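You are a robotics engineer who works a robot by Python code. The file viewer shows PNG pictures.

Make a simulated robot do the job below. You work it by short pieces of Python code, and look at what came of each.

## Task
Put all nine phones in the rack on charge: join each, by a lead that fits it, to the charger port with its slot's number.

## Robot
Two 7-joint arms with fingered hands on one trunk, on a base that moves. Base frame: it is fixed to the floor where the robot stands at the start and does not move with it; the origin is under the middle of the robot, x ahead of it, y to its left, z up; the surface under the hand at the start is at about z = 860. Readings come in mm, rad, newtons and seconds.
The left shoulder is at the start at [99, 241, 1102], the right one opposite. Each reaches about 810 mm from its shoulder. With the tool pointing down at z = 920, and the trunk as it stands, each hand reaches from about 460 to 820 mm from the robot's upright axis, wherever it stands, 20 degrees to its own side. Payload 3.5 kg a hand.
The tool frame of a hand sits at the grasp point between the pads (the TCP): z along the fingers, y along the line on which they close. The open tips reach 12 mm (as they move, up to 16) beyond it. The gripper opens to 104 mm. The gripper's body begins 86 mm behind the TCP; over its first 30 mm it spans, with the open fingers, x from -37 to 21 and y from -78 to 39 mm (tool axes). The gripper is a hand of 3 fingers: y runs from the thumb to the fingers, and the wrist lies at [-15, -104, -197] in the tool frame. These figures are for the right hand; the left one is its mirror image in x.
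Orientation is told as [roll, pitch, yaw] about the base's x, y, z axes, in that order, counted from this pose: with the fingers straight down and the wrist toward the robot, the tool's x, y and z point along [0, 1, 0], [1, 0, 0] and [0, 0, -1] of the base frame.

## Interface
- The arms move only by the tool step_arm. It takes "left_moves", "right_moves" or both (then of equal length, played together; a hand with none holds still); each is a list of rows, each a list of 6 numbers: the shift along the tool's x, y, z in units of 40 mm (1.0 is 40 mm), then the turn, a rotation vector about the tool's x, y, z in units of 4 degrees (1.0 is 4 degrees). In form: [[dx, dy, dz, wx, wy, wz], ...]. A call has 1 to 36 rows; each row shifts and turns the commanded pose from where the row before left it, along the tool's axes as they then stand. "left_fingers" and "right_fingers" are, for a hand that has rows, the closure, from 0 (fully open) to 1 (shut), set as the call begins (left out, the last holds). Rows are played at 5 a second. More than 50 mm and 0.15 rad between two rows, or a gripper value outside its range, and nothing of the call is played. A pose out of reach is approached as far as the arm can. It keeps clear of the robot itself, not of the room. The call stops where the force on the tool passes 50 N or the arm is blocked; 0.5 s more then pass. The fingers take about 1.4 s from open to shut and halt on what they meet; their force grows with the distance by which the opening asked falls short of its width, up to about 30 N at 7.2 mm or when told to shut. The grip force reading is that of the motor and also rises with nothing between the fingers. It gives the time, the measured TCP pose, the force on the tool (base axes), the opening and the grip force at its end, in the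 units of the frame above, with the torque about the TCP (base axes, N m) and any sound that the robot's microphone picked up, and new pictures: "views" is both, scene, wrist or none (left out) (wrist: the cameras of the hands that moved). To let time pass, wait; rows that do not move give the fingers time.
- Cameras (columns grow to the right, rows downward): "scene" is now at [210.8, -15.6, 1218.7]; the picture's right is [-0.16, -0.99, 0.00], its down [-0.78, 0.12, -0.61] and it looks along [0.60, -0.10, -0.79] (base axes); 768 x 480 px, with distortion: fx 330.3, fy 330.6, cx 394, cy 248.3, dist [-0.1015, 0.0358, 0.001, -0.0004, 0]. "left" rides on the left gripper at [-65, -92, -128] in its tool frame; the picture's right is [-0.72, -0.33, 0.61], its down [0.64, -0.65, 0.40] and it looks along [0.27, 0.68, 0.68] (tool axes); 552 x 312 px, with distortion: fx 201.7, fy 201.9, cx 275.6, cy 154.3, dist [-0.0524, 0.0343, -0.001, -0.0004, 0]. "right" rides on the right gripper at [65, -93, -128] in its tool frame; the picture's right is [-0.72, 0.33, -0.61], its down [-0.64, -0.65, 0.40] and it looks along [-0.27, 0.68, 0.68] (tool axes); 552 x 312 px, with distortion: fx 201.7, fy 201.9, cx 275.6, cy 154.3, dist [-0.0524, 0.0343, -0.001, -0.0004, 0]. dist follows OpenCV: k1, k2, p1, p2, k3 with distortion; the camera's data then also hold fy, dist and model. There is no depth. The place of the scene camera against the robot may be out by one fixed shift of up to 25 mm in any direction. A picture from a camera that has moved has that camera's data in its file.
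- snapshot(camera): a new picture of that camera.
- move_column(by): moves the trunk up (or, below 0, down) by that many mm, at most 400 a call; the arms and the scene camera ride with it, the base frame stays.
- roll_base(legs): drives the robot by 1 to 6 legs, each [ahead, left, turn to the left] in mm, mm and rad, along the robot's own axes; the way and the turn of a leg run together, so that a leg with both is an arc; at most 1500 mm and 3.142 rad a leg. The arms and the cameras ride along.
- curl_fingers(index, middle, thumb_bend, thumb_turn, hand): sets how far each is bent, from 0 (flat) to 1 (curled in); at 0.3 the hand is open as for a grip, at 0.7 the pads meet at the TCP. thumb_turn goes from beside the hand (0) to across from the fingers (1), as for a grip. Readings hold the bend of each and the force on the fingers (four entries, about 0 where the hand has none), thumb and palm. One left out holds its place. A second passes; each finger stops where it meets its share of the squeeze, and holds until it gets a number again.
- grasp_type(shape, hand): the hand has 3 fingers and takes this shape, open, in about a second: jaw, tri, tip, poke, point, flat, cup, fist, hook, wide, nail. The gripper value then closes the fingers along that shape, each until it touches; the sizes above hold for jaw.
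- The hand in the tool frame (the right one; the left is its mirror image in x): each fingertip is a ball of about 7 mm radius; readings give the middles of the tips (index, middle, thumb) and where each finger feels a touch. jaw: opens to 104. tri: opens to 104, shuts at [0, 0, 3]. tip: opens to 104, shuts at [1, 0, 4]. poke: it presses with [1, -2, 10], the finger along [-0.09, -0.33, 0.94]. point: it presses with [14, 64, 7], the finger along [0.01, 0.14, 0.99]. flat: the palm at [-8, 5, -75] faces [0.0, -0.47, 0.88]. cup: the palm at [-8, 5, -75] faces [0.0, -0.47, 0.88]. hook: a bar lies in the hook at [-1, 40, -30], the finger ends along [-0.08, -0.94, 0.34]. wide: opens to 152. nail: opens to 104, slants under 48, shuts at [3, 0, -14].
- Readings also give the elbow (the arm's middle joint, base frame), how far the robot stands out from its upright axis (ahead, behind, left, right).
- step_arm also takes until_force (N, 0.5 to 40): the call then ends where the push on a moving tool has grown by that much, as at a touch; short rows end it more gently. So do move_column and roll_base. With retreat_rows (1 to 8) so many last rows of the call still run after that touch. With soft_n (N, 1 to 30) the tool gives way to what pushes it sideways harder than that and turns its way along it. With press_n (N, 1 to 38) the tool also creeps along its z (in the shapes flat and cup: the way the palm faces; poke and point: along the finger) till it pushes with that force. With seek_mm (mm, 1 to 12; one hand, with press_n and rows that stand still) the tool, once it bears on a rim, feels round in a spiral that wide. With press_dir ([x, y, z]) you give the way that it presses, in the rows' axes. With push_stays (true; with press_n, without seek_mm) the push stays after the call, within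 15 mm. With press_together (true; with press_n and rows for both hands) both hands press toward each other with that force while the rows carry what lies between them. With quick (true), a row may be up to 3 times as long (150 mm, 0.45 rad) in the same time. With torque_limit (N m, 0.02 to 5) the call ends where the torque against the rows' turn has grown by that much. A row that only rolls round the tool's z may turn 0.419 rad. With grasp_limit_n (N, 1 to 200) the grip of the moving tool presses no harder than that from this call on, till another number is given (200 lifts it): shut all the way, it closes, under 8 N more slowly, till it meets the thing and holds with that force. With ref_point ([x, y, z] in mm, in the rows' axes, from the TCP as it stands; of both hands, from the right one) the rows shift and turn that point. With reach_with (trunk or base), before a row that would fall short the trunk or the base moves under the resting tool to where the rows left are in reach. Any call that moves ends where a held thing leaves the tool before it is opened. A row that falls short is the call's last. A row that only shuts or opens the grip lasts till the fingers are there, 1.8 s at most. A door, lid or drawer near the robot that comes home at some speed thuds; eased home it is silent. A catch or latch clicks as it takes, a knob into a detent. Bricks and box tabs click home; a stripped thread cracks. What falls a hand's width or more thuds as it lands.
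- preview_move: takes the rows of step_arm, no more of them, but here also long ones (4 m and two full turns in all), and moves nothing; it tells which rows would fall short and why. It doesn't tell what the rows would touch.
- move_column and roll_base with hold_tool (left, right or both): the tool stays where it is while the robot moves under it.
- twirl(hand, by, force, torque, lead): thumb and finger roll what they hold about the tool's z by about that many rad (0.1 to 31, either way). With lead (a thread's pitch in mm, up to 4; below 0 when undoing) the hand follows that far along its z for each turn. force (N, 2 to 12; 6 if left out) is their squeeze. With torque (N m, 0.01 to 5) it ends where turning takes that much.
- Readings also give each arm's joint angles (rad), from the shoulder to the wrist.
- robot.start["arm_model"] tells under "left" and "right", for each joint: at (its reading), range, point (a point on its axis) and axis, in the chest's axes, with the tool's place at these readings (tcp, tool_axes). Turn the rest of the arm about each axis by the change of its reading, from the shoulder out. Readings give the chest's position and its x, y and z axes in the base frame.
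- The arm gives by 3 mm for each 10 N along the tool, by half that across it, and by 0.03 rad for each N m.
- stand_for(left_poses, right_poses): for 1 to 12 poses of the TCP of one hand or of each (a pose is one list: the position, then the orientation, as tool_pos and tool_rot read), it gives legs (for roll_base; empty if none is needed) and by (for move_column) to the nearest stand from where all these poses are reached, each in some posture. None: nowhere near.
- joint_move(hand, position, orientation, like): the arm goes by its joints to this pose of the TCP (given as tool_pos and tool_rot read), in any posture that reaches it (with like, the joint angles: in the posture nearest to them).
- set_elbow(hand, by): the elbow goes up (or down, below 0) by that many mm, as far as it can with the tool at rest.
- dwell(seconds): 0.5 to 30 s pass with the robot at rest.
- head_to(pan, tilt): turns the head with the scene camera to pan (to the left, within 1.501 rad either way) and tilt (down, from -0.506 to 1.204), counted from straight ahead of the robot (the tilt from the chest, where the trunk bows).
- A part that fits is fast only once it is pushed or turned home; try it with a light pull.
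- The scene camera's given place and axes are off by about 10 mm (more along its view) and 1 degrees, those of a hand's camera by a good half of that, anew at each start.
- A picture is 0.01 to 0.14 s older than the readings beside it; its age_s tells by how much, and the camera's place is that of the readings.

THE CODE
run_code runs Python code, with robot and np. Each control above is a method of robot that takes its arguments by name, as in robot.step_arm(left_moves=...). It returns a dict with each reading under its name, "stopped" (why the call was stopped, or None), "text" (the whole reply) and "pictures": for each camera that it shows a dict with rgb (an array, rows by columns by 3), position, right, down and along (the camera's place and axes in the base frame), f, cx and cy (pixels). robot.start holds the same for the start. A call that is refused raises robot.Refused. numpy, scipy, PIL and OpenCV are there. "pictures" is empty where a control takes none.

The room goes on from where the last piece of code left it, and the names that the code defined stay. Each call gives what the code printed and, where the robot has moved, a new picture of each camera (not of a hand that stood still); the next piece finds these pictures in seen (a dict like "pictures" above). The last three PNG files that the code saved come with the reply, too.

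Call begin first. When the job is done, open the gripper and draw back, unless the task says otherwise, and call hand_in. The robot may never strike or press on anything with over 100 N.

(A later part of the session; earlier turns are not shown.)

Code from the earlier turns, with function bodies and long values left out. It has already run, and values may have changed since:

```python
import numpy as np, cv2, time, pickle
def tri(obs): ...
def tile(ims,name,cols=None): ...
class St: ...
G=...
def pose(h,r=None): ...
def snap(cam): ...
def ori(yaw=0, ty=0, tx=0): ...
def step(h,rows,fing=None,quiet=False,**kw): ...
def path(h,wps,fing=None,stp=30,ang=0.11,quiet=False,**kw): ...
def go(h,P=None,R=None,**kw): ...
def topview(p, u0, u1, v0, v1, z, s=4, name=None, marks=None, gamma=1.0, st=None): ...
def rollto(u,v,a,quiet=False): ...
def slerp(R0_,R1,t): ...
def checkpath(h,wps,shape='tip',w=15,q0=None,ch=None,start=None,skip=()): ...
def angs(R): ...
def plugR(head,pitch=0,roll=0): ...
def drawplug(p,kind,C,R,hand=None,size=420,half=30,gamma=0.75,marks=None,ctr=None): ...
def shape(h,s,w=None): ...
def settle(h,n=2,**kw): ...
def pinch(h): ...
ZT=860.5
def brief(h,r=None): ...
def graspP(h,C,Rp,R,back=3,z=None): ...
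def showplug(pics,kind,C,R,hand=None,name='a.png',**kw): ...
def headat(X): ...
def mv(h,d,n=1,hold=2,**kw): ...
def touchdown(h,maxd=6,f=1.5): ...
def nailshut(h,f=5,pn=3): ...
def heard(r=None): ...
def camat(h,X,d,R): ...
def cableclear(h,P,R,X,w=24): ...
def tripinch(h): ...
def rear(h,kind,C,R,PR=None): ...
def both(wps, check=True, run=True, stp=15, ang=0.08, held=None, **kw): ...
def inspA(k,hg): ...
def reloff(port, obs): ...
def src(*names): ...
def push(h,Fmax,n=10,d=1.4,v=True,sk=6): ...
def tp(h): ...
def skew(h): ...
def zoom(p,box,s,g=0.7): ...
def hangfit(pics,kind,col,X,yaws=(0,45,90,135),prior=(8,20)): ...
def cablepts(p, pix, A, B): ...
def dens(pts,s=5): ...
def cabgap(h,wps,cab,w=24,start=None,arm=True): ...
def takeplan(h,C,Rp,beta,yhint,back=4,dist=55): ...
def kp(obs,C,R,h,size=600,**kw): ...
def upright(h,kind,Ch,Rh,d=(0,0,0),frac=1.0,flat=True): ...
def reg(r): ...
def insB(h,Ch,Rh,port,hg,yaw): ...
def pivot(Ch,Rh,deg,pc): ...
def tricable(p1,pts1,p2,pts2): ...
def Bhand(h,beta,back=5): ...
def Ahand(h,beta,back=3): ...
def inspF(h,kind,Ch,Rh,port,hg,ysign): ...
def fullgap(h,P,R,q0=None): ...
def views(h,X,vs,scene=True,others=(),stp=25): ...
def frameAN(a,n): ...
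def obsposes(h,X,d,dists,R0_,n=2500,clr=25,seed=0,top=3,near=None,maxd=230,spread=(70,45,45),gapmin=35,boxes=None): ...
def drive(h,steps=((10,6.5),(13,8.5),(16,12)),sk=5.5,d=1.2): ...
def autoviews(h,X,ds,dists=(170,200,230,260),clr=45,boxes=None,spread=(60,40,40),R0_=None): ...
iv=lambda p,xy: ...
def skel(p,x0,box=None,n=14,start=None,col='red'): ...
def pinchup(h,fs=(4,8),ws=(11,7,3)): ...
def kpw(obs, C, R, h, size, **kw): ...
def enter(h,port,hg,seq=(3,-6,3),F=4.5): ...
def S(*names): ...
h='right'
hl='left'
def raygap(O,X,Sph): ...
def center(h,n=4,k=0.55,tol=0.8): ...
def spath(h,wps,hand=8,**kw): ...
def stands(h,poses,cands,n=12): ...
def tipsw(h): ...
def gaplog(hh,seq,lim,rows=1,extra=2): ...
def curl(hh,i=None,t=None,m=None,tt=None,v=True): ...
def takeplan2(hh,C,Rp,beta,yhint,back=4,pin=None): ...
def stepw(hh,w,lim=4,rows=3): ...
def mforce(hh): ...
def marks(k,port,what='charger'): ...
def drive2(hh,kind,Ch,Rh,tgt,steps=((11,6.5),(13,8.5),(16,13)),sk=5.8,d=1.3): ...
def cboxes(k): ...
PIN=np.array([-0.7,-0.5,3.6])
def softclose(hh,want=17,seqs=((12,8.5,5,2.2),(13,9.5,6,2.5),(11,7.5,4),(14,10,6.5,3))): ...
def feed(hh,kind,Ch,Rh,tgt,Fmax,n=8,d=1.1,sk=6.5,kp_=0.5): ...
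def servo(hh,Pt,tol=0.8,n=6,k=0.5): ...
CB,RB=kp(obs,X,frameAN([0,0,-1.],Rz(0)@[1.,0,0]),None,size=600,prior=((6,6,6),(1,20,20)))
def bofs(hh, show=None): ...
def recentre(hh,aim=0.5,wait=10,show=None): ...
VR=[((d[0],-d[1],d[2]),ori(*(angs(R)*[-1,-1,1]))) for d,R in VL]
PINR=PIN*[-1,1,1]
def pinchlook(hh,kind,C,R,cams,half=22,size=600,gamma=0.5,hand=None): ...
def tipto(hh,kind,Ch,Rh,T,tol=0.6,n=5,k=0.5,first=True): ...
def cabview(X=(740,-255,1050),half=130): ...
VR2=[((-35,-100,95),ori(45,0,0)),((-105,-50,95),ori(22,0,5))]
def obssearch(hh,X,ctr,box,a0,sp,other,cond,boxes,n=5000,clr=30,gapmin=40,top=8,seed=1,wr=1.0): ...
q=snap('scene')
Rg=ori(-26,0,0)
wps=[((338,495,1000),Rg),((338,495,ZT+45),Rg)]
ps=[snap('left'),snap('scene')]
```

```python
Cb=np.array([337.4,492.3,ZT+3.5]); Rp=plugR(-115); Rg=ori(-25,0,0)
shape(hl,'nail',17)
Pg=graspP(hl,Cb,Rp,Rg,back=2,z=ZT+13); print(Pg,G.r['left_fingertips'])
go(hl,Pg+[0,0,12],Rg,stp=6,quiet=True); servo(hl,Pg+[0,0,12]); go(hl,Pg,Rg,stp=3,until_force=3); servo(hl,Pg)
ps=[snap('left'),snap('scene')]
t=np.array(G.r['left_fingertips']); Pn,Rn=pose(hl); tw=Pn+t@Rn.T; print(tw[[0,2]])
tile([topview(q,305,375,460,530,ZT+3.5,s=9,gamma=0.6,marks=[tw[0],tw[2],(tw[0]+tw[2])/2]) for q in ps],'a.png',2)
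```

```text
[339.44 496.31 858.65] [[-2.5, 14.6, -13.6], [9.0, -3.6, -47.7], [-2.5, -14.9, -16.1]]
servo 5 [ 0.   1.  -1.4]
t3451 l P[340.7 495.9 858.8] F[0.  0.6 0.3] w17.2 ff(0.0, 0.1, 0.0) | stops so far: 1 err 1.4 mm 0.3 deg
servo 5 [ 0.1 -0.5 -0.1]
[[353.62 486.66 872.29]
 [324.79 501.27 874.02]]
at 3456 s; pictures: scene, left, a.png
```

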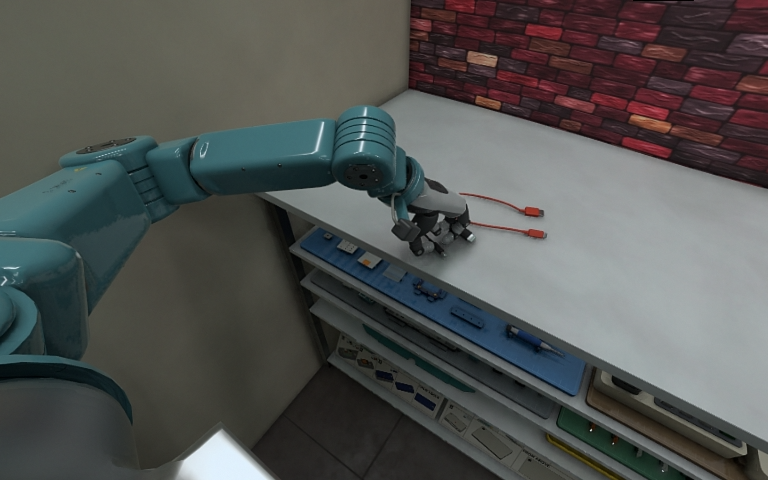

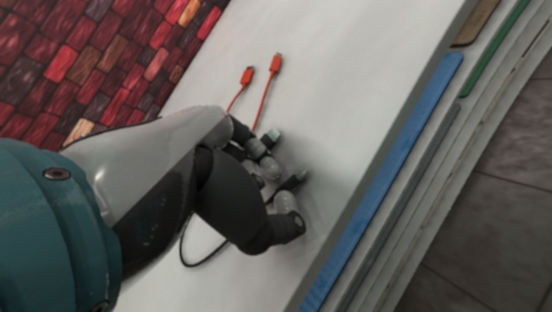

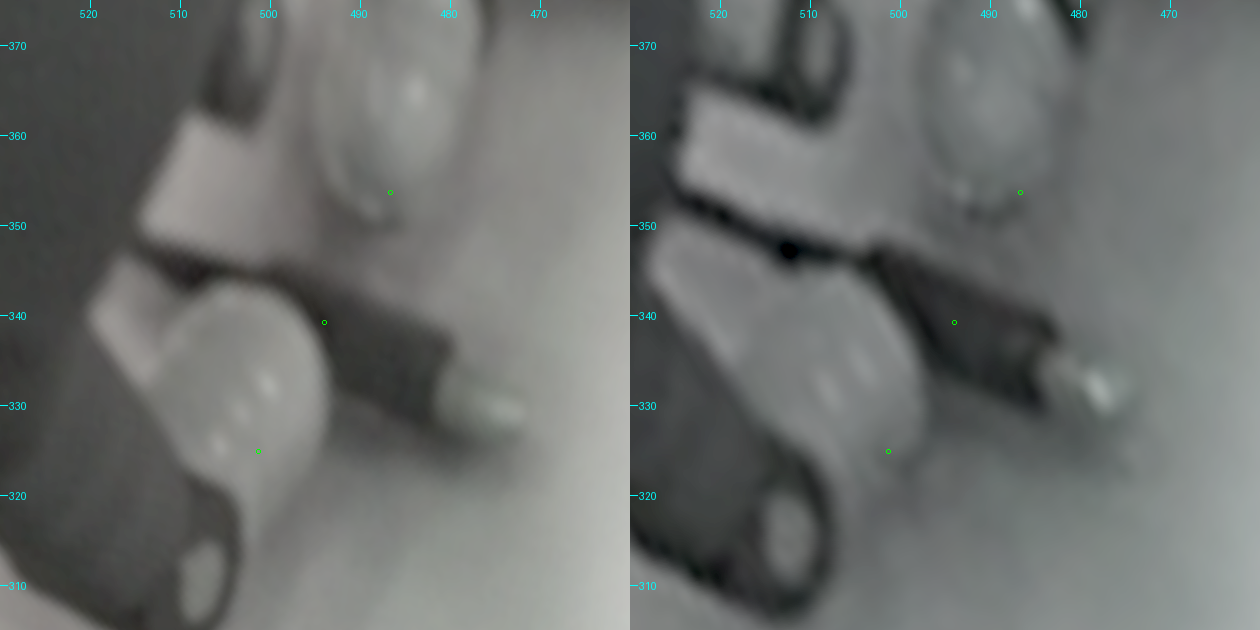

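```python
mv(hl,(-0.5,-0.8,0),hold=2)
touchdown(hl,maxd=8); nailshut(hl)
P,R=pose(hl); go(hl,P+[0,0,24],R,stp=6); tp(hl)
ps=[snap('left'),snap('scene')]
X=pose(hl)[0]+pose(hl)[1]@pinch(hl)
tile([drawplug(q,None,X,RB,None,half=32,size=600,gamma=0.55) for q in ps],'a.png')
```

```text
down t3463 l P[339.6 496.1 853.2] F[-0.6  0.3  1.2] w17.2 ff(0.9, 0.0, 0.0) | stops so far: 1 [[-6.2, 13.7, -6.7], None, None]
press t3464 l P[339.4 495.5 852.9] F[ 0.2 -0.   4.4] w16.7 ff(3.8, 0.1, 0.0) | stops so far: 1 [[-6.4, 14.1, -7.7], None, None]
shut t3465 l P[339.2 495.2 852.5] F[-1.  -0.6  3.4] w6.7 ff(6.3, 0.0, 3.3) | stops so far: 1 [[-4.5, 7.4, -11.5], None, [-2.7, -6.6, -15.1]] [[-3.7, 7.8, -14.2], [9.4, -4.7, -53.6], [-2.1, -12.4, -15.5]]
t3467 l P[339.6 494.6 874.9] F[ 0.2 -0.2 -1.2] w6.0 ff(3.5, 0.1, 3.5) | stops so far: 1 err 1.8 mm 0.3 deg
left nail [0.75, 1.0, 0.5, 1.0] [[-3.7, 7.8, -14.2], [8.6, -3.6, -56.8], [-2.1, -12.4, -15.5]] 6.0 [3.5, 3.5] [[-2.8, 4.3, -14.0], None, [-3.2, -6.0, -14.7]]
at 3467 s; pictures: scene, left, a.png
```

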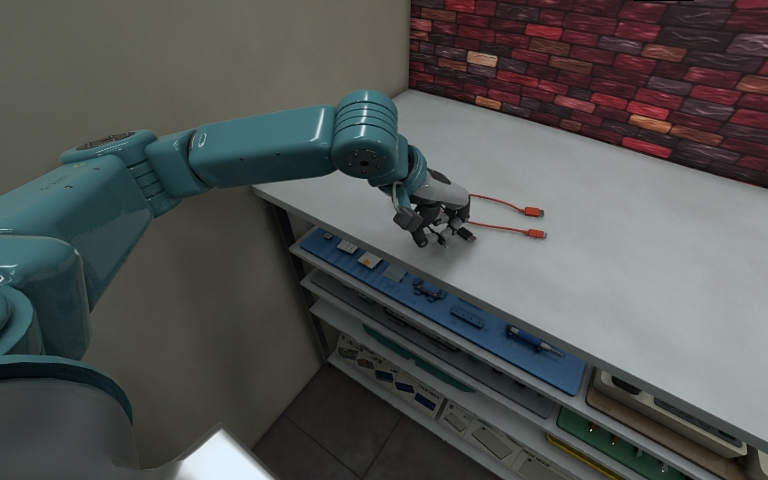

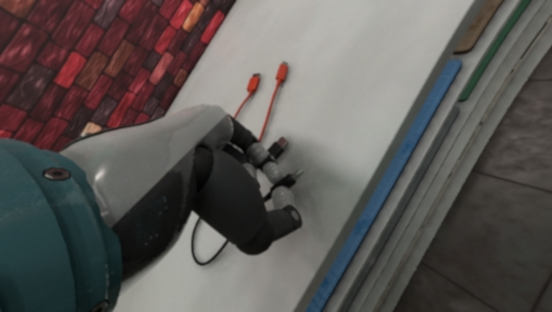

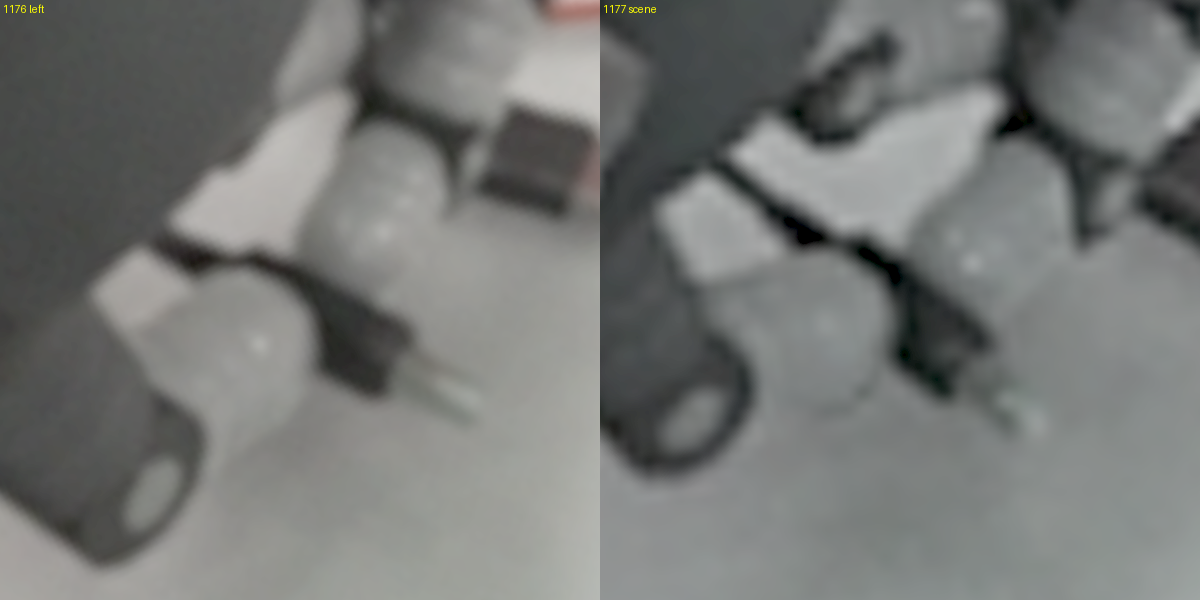

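```python
step(hl,[[0]*6]*2,fing=1.0,grasp_limit_n=6,quiet=True); tp(hl)
wps=[((360,490,960),Rg),((385,470,1100),Rg),((395,455,1200),Rg)]
print(checkpath(hl,wps,shape='nail'))
path(hl,wps,stp=12); tp(hl)
headat((400,480,1020))
```

```text
left nail [0.75, 1.0, 0.5, 1.0] [[-3.7, 7.8, -14.2], [8.3, -2.2, -57.6], [-2.4, -10.9, -15.6]] 5.6 [4.7, 4.7] [[-2.9, 3.1, -14.1], None, [-3.2, -6.7, -15.3]]
{'hand': (43.7, 'table', 29), 'arm': (49.7, 'lwall', 6), 'err': np.float64(0.0), 'jump': np.float64(0.08), 'q': array([ 2.07,  0.51, -0.96,  1.38,  1.39, -1.77,  0.42])}
t3473 l P[ 392.5  457.7 1200.9] F[ 0.8 -0.2 -0.2] w5.6 ff(4.7, 0.0, 5.2) | stops so far: 1 err 3.8 mm 0.3 deg
left nail [0.75, 1.0, 0.5, 1.0] [[-3.7, 7.8, -14.2], [8.3, -2.2, -57.6], [-2.4, -10.9, -15.6]] 5.6 [4.7, 5.2] [[-3.0, 3.6, -14.1], None, [-3.2, -4.8, -13.6]]
at 3475 s; pictures: scene, left
```

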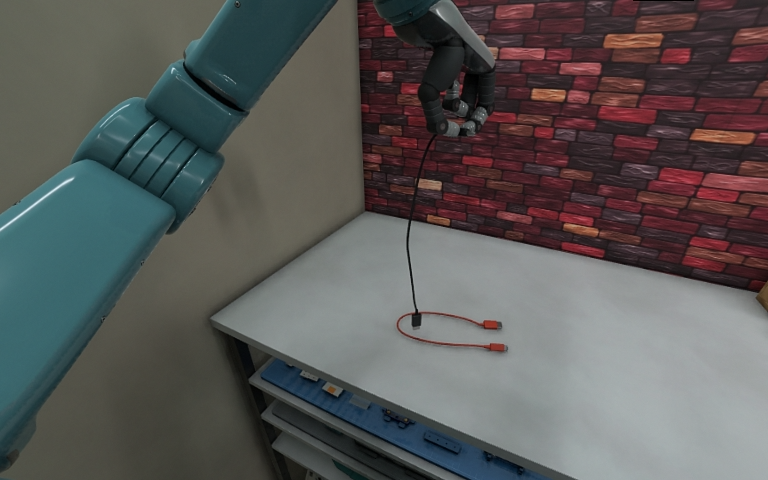

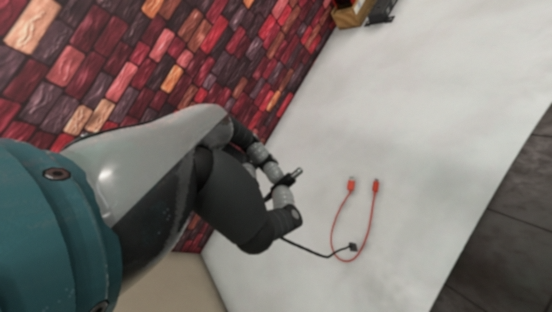

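```python
go(hl,(392,440,1245),Rg,stp=10,quiet=True)
rollto(-70,80,0)
print(brief(hl),brief(h))
wps=[((470,90,1250),ori(-25,0,0))]; print(checkpath(hl,wps,shape='nail')); path(hl,wps,stp=12)
headat((490,120,1040)); tp(hl)
print(VR,VR2)
```

```text
base [-67.53  80.93   0.  ] None
t3479 l P[ 506.3  218.  1244.7] F[ 0.9 -0.6 -0.7] w5.5 ff(4.7, 0.1, 5.2) | stops so far: 1 t3479 r P[ 427.4 -165.9 1081.2] F[0.2 0.7 0.1] w20.4 ff(0.1, 0.1, 0.0) | stops so far: 1
{'hand': (333.2, 'wall', 25), 'arm': (281.9, 'table', 2), 'err': np.float64(0.0), 'jump': np.float64(0.05), 'q': array([ 2.23,  0.12, -0.99,  1.16,  1.34, -1.81,  0.6 ])}
t3483 l P[ 468.9   91.6 1250.3] F[-0.5 -0.5  0. ] w5.0 ff(4.5, 0.0, 4.7) | stops so far: 1 err 1.9 mm 0.1 deg
left nail [0.75, 1.0, 0.5, 1.0] [[-3.7, 7.8, -14.2], [9.4, -2.5, -59.4], [-3.3, -12.3, -14.8]] 5.0 [4.4, 4.9] [[-2.9, 3.2, -14.8], None, [-2.8, -6.8, -14.6]]
[((-50, -85, 100), array([[-0.57,  0.82, -0.07],
       [ 0.82,  0.57, -0.05],
       [-0.  , -0.09, -1.  ]])), ((-85, -5, 105), array([[-0.09,  0.96, -0.26],
       [ 1.  ,  0.08, -0.02],
       [ 0.  , -0.26, -0.97]]))] [((-35, -100, 95), array([[-0.71,  0.71,  0.  ],
       [ 0.71,  0.71,  0.  ],
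       [ 0.  ,  0.  , -1.  ]])), ((-105, -50, 95), array([[-0.37,  0.92, -0.08],
       [ 0.93,  0.37, -0.03],
       [ 0.  , -0.09, -1.  ]]))]
at 3485 s; pictures: scene, right, left
```

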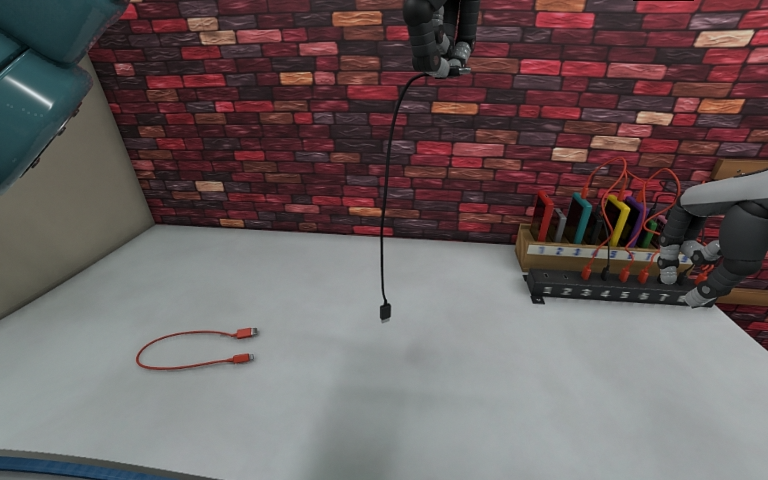

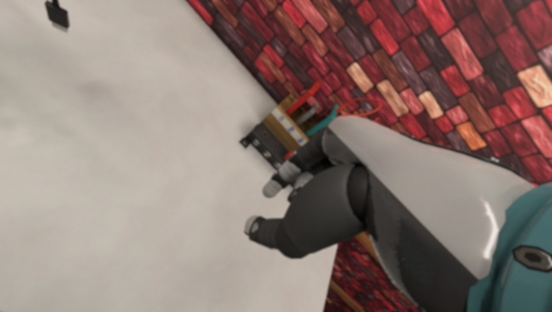

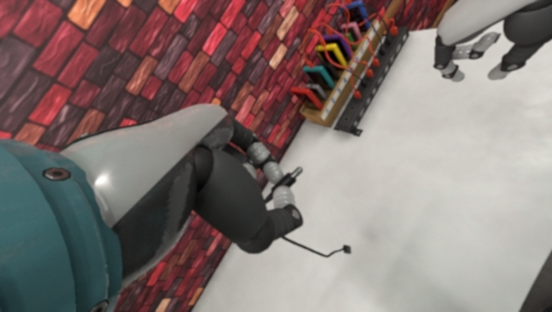

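```python
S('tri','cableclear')
ps=[snap('scene'),snap('right'),snap('left')]
X=tri([(ps[0],(385.5,312)),(ps[1],(57,15)),(ps[2],(347,249))]); print(X)
```

```text
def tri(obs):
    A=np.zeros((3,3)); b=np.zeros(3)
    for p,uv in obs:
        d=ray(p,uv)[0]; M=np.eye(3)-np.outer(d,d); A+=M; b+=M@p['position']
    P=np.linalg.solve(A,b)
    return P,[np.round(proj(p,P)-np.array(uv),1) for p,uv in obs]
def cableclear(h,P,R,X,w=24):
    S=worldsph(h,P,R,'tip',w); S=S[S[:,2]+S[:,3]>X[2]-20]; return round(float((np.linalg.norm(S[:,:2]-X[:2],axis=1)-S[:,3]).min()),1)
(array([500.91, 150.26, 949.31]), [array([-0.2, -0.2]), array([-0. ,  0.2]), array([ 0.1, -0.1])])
at 3486 s; pictures: none, as the robot has not moved
```

```python
X=X[0]
pp=views(h,X,VR2)
C,R=hangfit(pp,'A','black',X)
showplug(pp,'A',C,R,None,half=28,size=600,gamma=0.5)
```

```text
view [572.  65. 909.] cable 87.1 gap (127.6, np.float64(0.1)) (48.8, 'table', 28) 0.0 True
view [488.  67. 902.] cable 49.0 gap (122.0, np.float64(0.0)) (39.9, 'table', 28) 0.0 True
hang [499.6 142.8 949.5] axis [-0.03 -0.04 -1.  ] normal [ 0.87  0.5  -0.04] nyaw 30 cost 163
at 3493 s; pictures: scene, right, a.png
```

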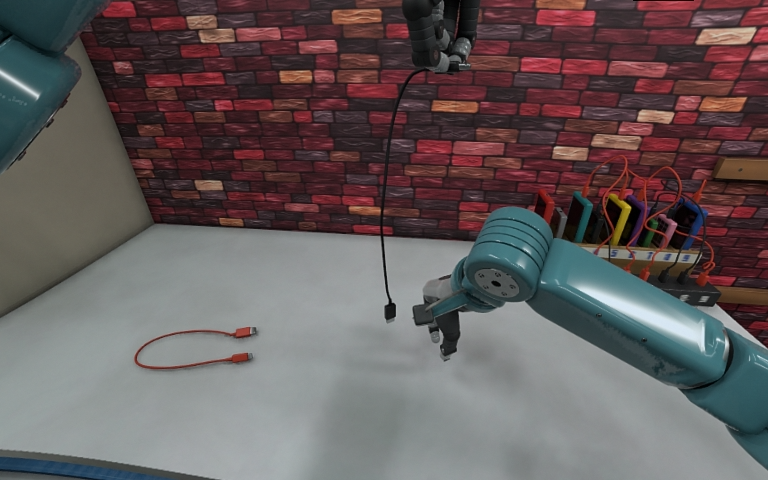

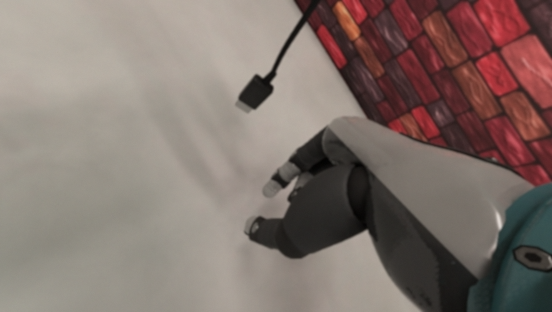

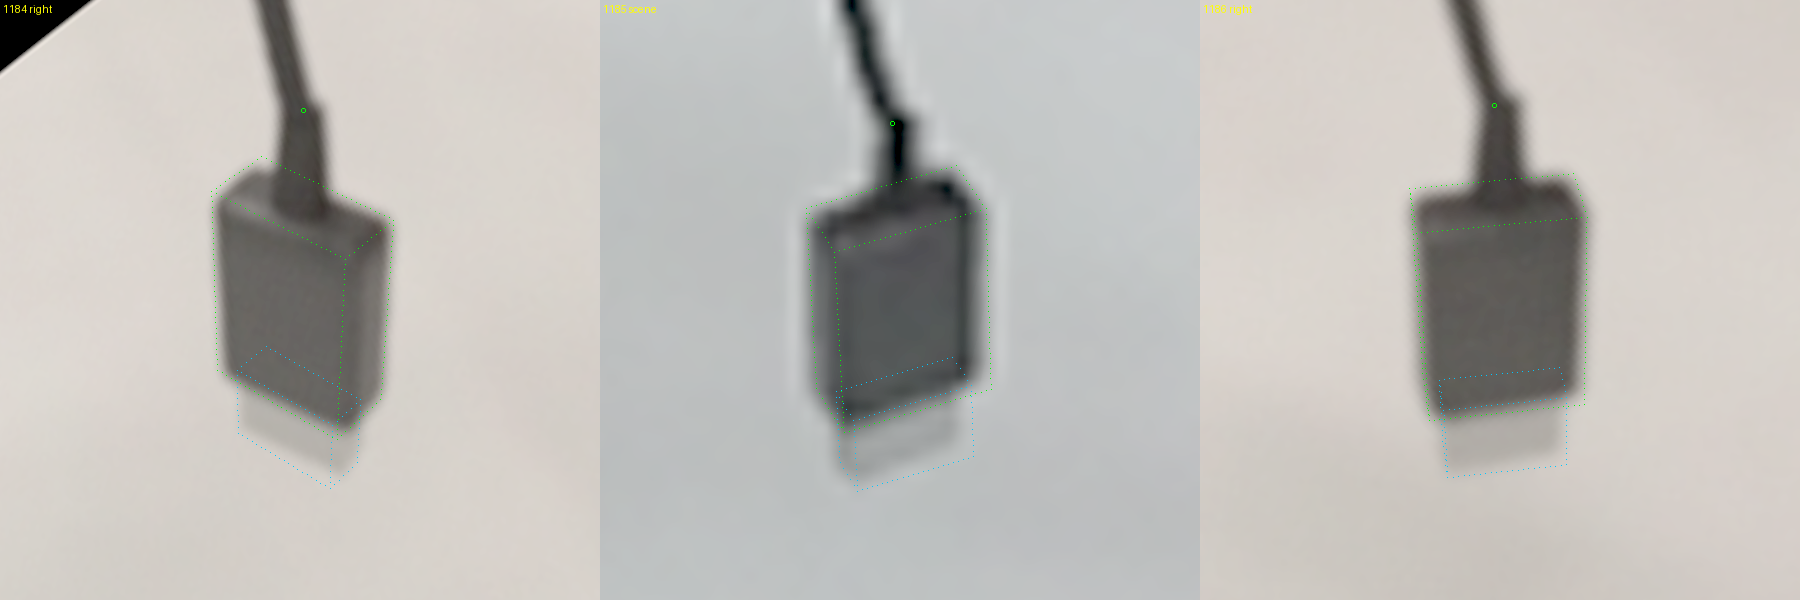

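```python
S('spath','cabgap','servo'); print(PIN,PINR)
Pt,Rt,ap=takeplan2(h,C,R,38,(1,0,0),2.5,PINR); print(Pt,angs(Rt),ap)
Pa=Pt-ap*55+[0,0,4]
wps=[((420,50,950),ori(25,-10,0)),((405,150,960),ori(30,-30,0)),(Pa,Rt)]
print(checkpath(h,wps+[(Pt,Rt)]))
P0,R0_=pose(h)
for Pw,Rw in wps:
    print([cableclear(h,P0+(np.array(Pw)-P0)*t,slerp(R0_,Rw,t),C) for t in (0.25,0.5,0.75,1)],fullgap(h,np.array(Pw,float),Rw)); P0,R0_=np.array(Pw,float),Rw
```

```text
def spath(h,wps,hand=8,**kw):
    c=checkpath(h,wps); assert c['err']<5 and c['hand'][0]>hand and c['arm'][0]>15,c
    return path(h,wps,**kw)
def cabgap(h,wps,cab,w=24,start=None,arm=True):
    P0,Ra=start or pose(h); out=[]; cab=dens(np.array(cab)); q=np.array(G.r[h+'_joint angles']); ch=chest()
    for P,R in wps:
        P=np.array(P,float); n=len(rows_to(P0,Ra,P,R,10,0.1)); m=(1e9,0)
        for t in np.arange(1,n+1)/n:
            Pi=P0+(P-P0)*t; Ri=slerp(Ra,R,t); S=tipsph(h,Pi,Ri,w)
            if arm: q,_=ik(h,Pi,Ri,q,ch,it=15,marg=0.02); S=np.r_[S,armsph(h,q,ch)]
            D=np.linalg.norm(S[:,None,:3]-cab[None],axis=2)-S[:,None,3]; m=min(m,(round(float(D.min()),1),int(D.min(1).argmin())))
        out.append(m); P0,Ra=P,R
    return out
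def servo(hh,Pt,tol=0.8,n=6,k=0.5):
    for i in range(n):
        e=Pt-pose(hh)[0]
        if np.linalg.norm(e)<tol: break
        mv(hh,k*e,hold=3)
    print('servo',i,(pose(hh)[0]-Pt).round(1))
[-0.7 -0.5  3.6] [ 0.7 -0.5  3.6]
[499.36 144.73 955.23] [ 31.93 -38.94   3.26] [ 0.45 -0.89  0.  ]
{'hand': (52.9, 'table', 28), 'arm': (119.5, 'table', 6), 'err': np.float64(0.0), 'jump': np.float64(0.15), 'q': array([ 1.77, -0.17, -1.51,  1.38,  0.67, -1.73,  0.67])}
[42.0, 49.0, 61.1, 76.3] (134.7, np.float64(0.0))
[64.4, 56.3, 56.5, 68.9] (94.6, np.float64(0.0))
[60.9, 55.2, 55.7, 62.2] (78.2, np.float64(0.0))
at 3493 s; pictures: none, as the robot has not moved
```

```python
shape(h,'tip',24)
spath(h,wps,stp=20,quiet=True)
go(h,Pt-ap*22,Rt,stp=6,quiet=True); servo(h,Pt-ap*22); settle(h,6)
ps=pinchlook(h,'A',C,R,('right','scene'),half=32)
```

```text
servo 3 [-0.1 -0.7  0.1]
[[  0.1  18.5   4.2]
 [  0.3 -19.7   3.1]]
at 3503 s; pictures: scene, right, a.png
```

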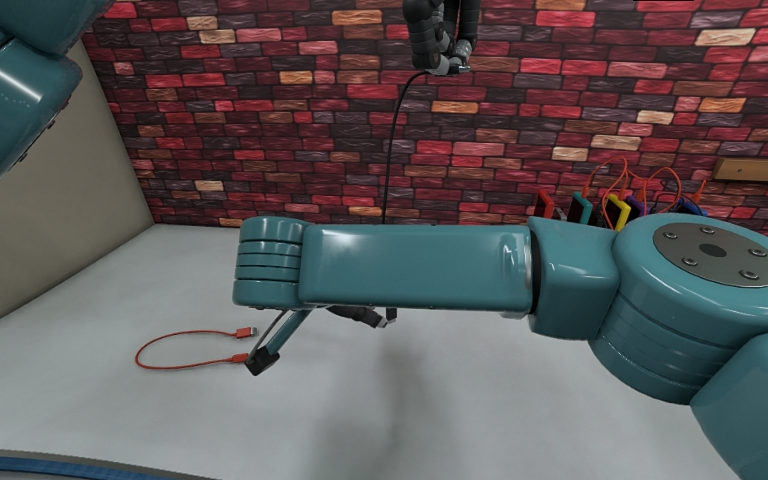

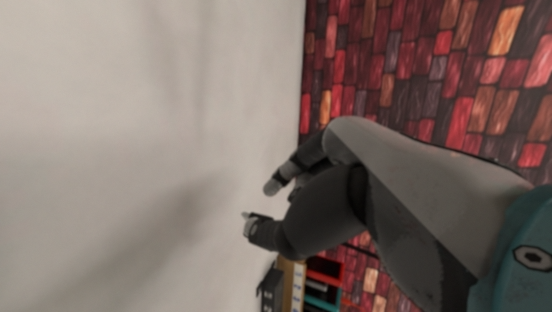

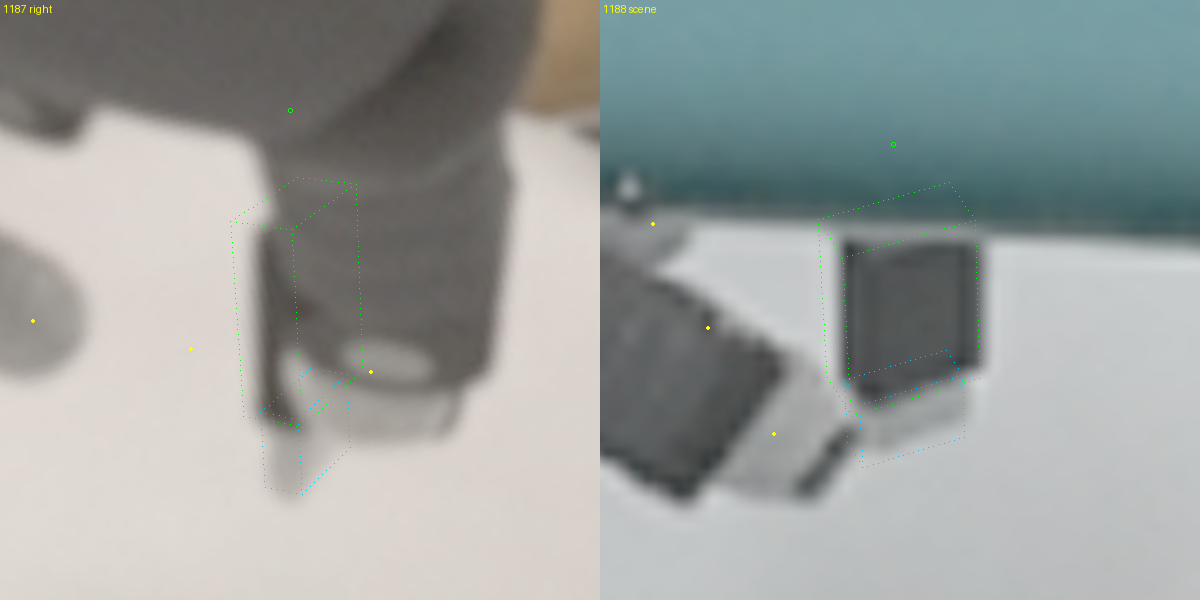

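```python
C=C+[-0.3,-1.8,0.3]; Pt,Rt,ap=takeplan2(h,C,R,38,(1,0,0),2.5,PINR)
go(h,Pt,Rt,stp=4,quiet=True); servo(h,Pt); stepw(h,15); settle(h,8)
ps=pinchlook(h,'A',C,R,('right','scene','left'),half=24)
```

```text
servo 1 [ 0.  -0.1 -0.6]
w 15 gap 28.3 [ 1.3 13.7  4.2] [ -0.3 -14.6   2.1] 16.4 [0.1, 0.0] None
[[  1.3  14.9   4. ]
 [  0.6 -16.2   2.9]]
at 3508 s; pictures: scene, right, a.png
```

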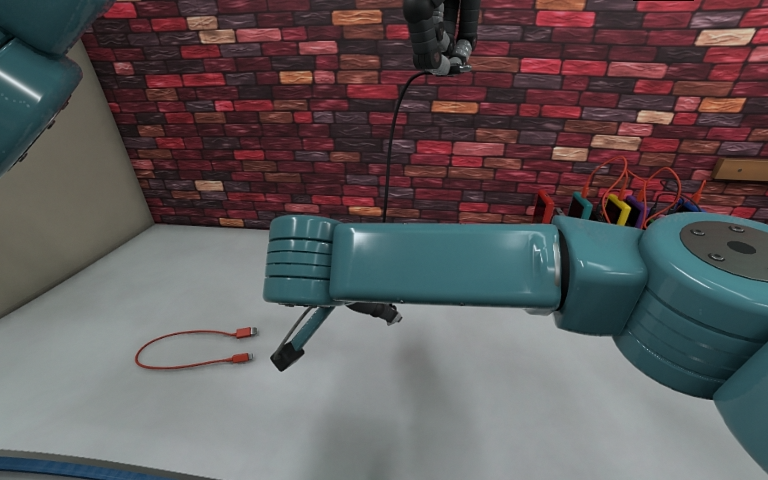

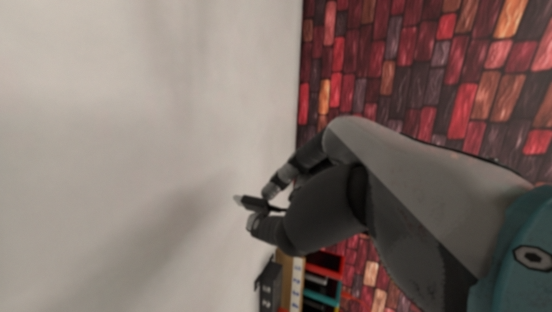

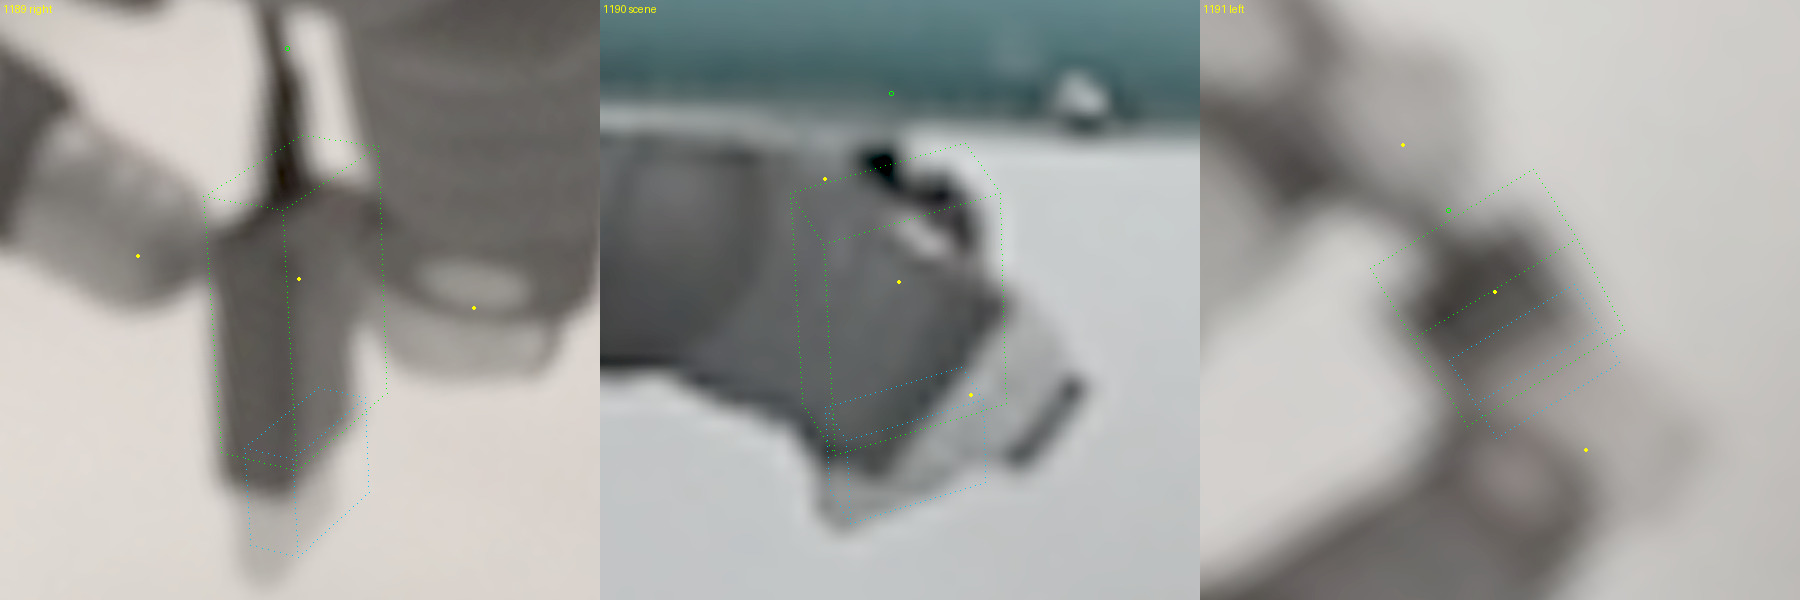

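```python
C=C+[-0.6,1.7,-2.2]; Pt,Rt,ap=takeplan2(h,C,R,38,(1,0,0),2.5,PINR)
servo(h,Pt,k=0.7); settle(h,8)
ps=pinchlook(h,'A',C,R,('right','scene','left'),half=24)
```

```text
servo 5 [-0.4  0.2 -0.2]
[[  1.3  14.9   4. ]
 [  0.6 -16.2   2.9]]
at 3514 s; pictures: scene, a.png
```

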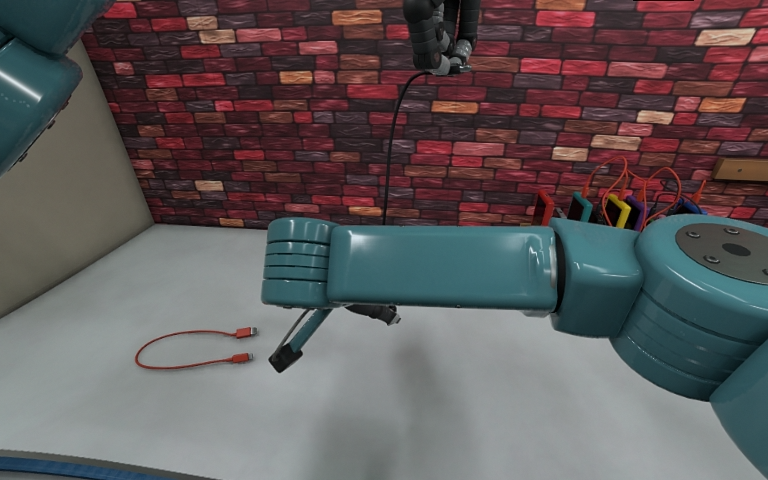

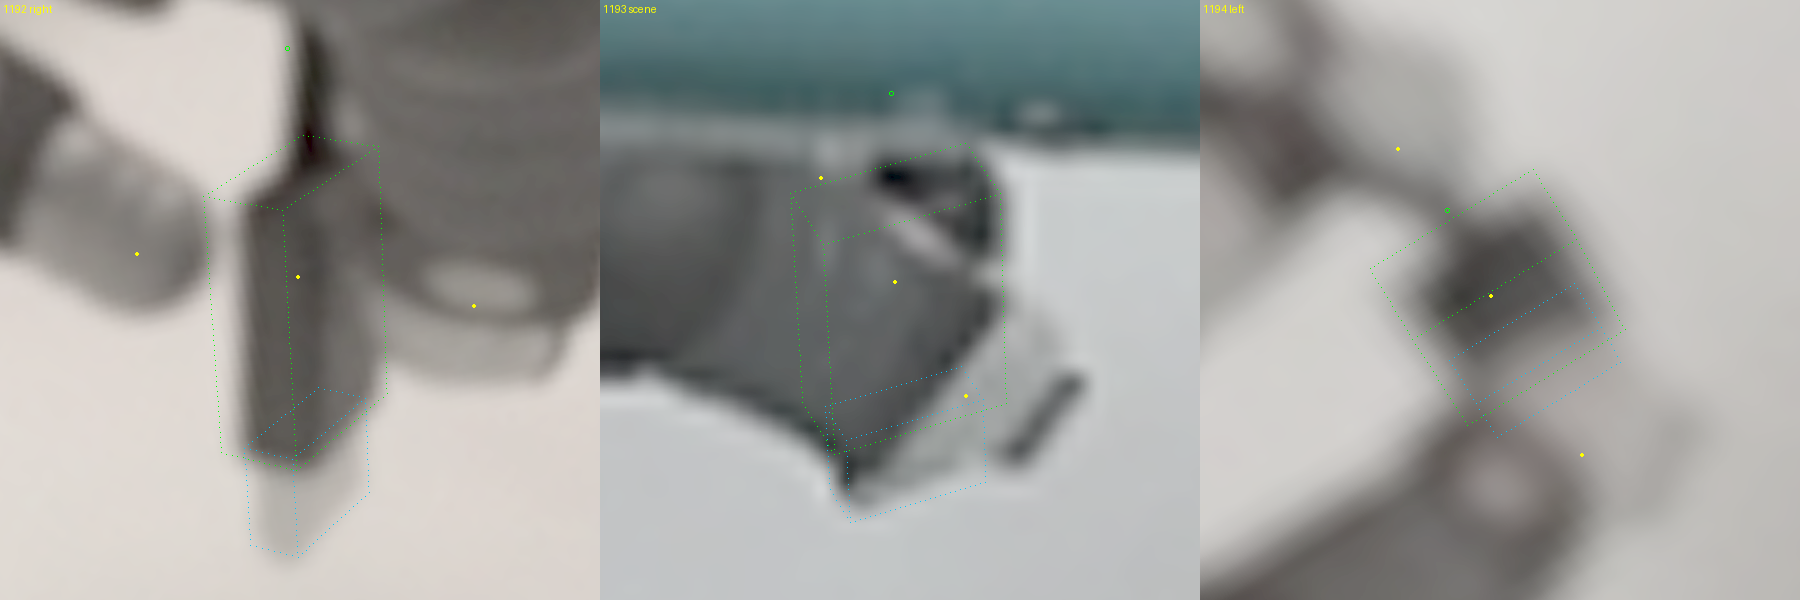

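```python
mv(h,(0.2,-0.8,-0.3),hold=4)
ok=softclose(h,seqs=((9,5.5,2.2),)); print(ok)
ps=pinchlook(h,'A',C,R,('right','scene','left'),half=24)
```

```text
w 9 gap 20.2 [ 1.4 10.4  2.9] [ 0.2 -9.8  2.2] 12.9 [1.5, 1.6] [[0.7, 4.0, 2.9], None, [0.0, -4.0, 1.6]]
True
[[ 1.4 10.4  2.9]
 [ 0.2 -9.8  2.2]]
at 3517 s; pictures: scene, right, a.png
```

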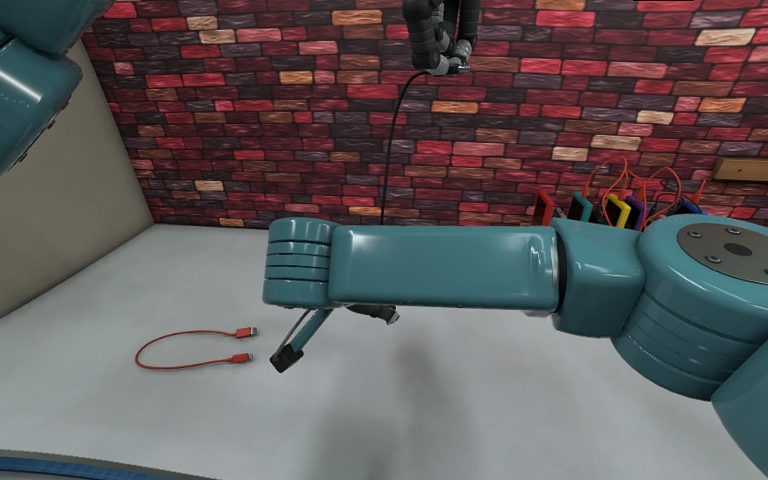

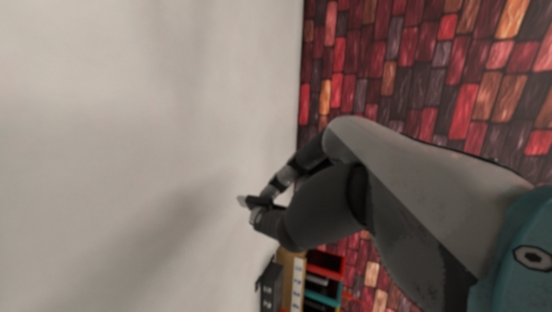

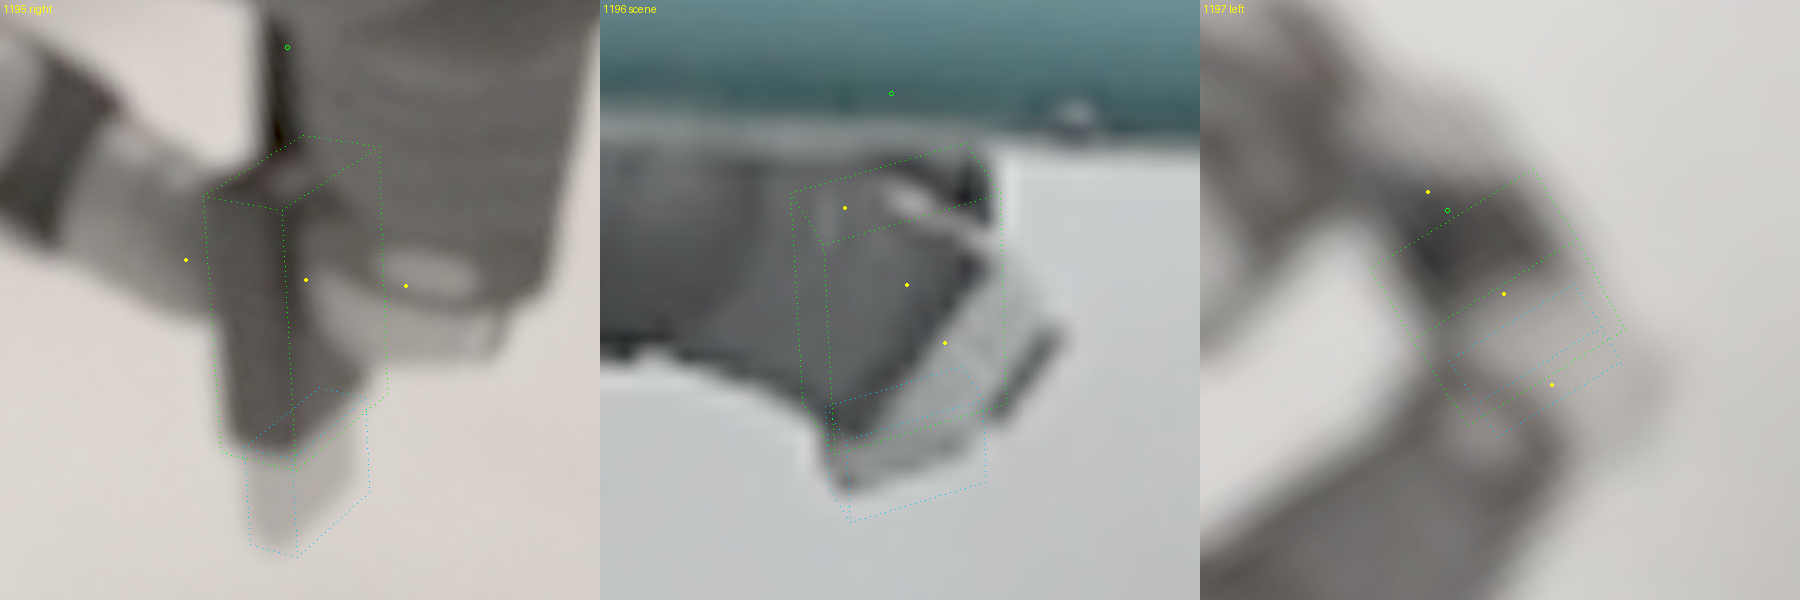

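```python
for w in (5.5,2.2): stepw(h,w)
for f in (7,10): step(h,[[0]*6]*3,fing=1.0,grasp_limit_n=f,quiet=True)
tp(h)
P,Rh_=pose(h); CAh=Rh_.T@(C+[0.3,0.3,1.0]-P); RAh=Rh_.T@R; print(CAh,RAh.round(2))
wps=[(((500,150,1250),ori(-35,0,0)),((490,70,1000),ori(55,-25,0))),(((540,180,1170),ori(-55,0,0)),((480,10,1120),ori(70,0,0))),(((535,110,1060),ori(-70,0,0)),((480,10,1250),ori(60,18,0)))]
both(wps,run=False)
```

```text
w 5.5 gap 20.2 [ 1.4 10.4  2.9] [ 0.2 -9.8  2.2] 12.9 [1.6, 1.6] [[1.3, 3.8, 2.9], None, [0.9, -4.2, 2.2]]
w 2.2 gap 20.2 [ 1.4 10.4  2.9] [ 0.2 -9.8  2.2] 12.9 [1.5, 1.4] [[1.3, 3.6, 3.3], None, [1.1, -4.1, 2.0]]
right tip [0.68, 1.0, 0.68, 1.0] [[1.5, 8.4, 2.7], [-9.4, -1.7, -59.6], [-0.4, -8.0, 1.6]] 8.2 [7.8, 7.9] [[1.1, 5.1, 3.2], None, [1.1, -3.6, 2.2]]
[1.55 0.24 3.73] [[ 0.62  0.79  0.01]
 [-0.   -0.    1.  ]
 [ 0.79 -0.62  0.  ]]
{'gap': 71.7, 'len': 282, 'err': 0.3, 'clr': (104.4, 'table', 28, 'right')}
at 3521 s; pictures: scene, right
```

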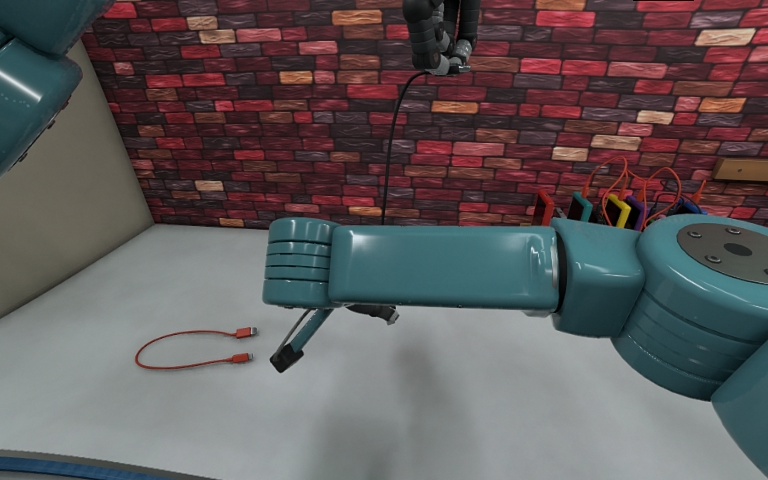

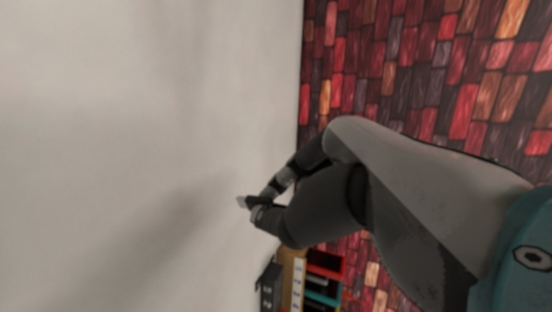

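```python
wps=[(None,((495,130,1010),ori(38,-35,0))),(((500,150,1240),ori(-35,0,0)),((490,60,1040),ori(55,-22,0))),(((540,180,1170),ori(-55,0,0)),((480,10,1130),ori(70,0,0)))]
both(wps,stp=14); headat((520,90,1130))
```

```text
{'gap': 64.0, 'len': 274, 'err': 0.1, 'clr': (117.4, 'table', 28, 'right')}
t3525 l P[ 538.1  179.3 1170.1] F[-0.1 -0.1 -0.7] w3.9 ff(5.5, 0.0, 5.9) | stops so far: 1 err 2.0
t3525 r P[ 479.2   10.4 1131.3] F[ 0.1 -0.3  0. ] w8.2 ff(7.6, 0.1, 7.8) | stops so far: 1 err 1.6
at 3527 s; pictures: scene, right, left
```

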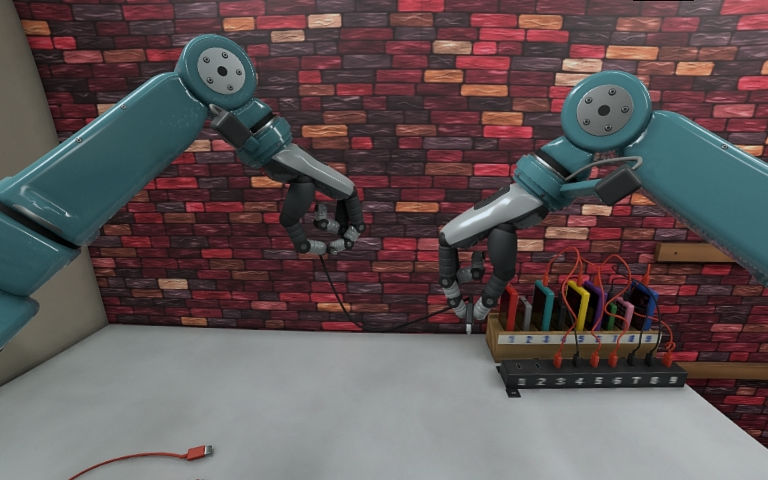

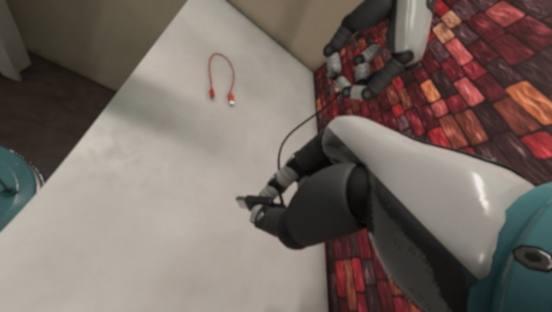

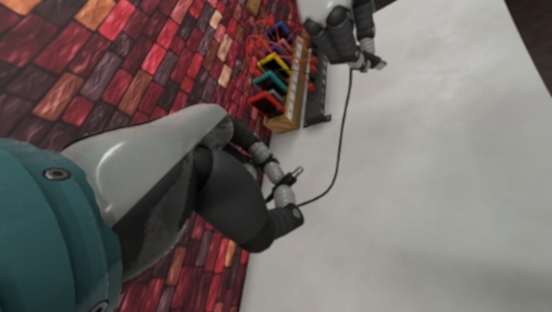

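```python
both([(((520,105,1040),ori(-65,0,0)),((480,10,1250),ori(55,18,0)))],stp=14)
print(mforce(hl),mforce(h))
step(hl,[[0]*6]*4,fing=1-30/103.,quiet=True)
P,R_=pose(hl); go(hl,P+[-15,45,15],R_,stp=10)
tp(h); print(heard()); headat((510,20,1080))
```

```text
{'gap': 73.2, 'len': 234, 'err': 0.1, 'clr': (179.5, 'table', 28, 'left')}
t3530 l P[ 520.9  106.3 1039.7] F[-0.2 -0.9 -0.7] w3.9 ff(5.5, 0.0, 5.6) | stops so far: 1 err 1.6
t3530 r P[ 481.4    8.5 1249.3] F[-0.5  0.2 -0.2] w8.2 ff(7.6, 0.0, 7.7) | stops so far: 1 err 2.1
[-0.17 -0.88 -0.7 ] [-0.47  0.18 -0.2 ]
t3533 l P[ 503.6  152.  1052.8] F[-0.3  0.2 -0.7] w29.9 ff(0.0, 0.0, 0.1) | stops so far: 1 err 3.2 mm 0.2 deg
right tip [0.68, 1.0, 0.68, 1.0] [[1.5, 8.4, 2.7], [-9.4, -1.7, -59.6], [-0.4, -8.0, 1.6]] 8.2 [7.6, 7.8] [[0.9, 4.9, 3.2], None, [1.6, -2.6, 1.8]]
[]
at 3535 s; pictures: scene, right, left
```

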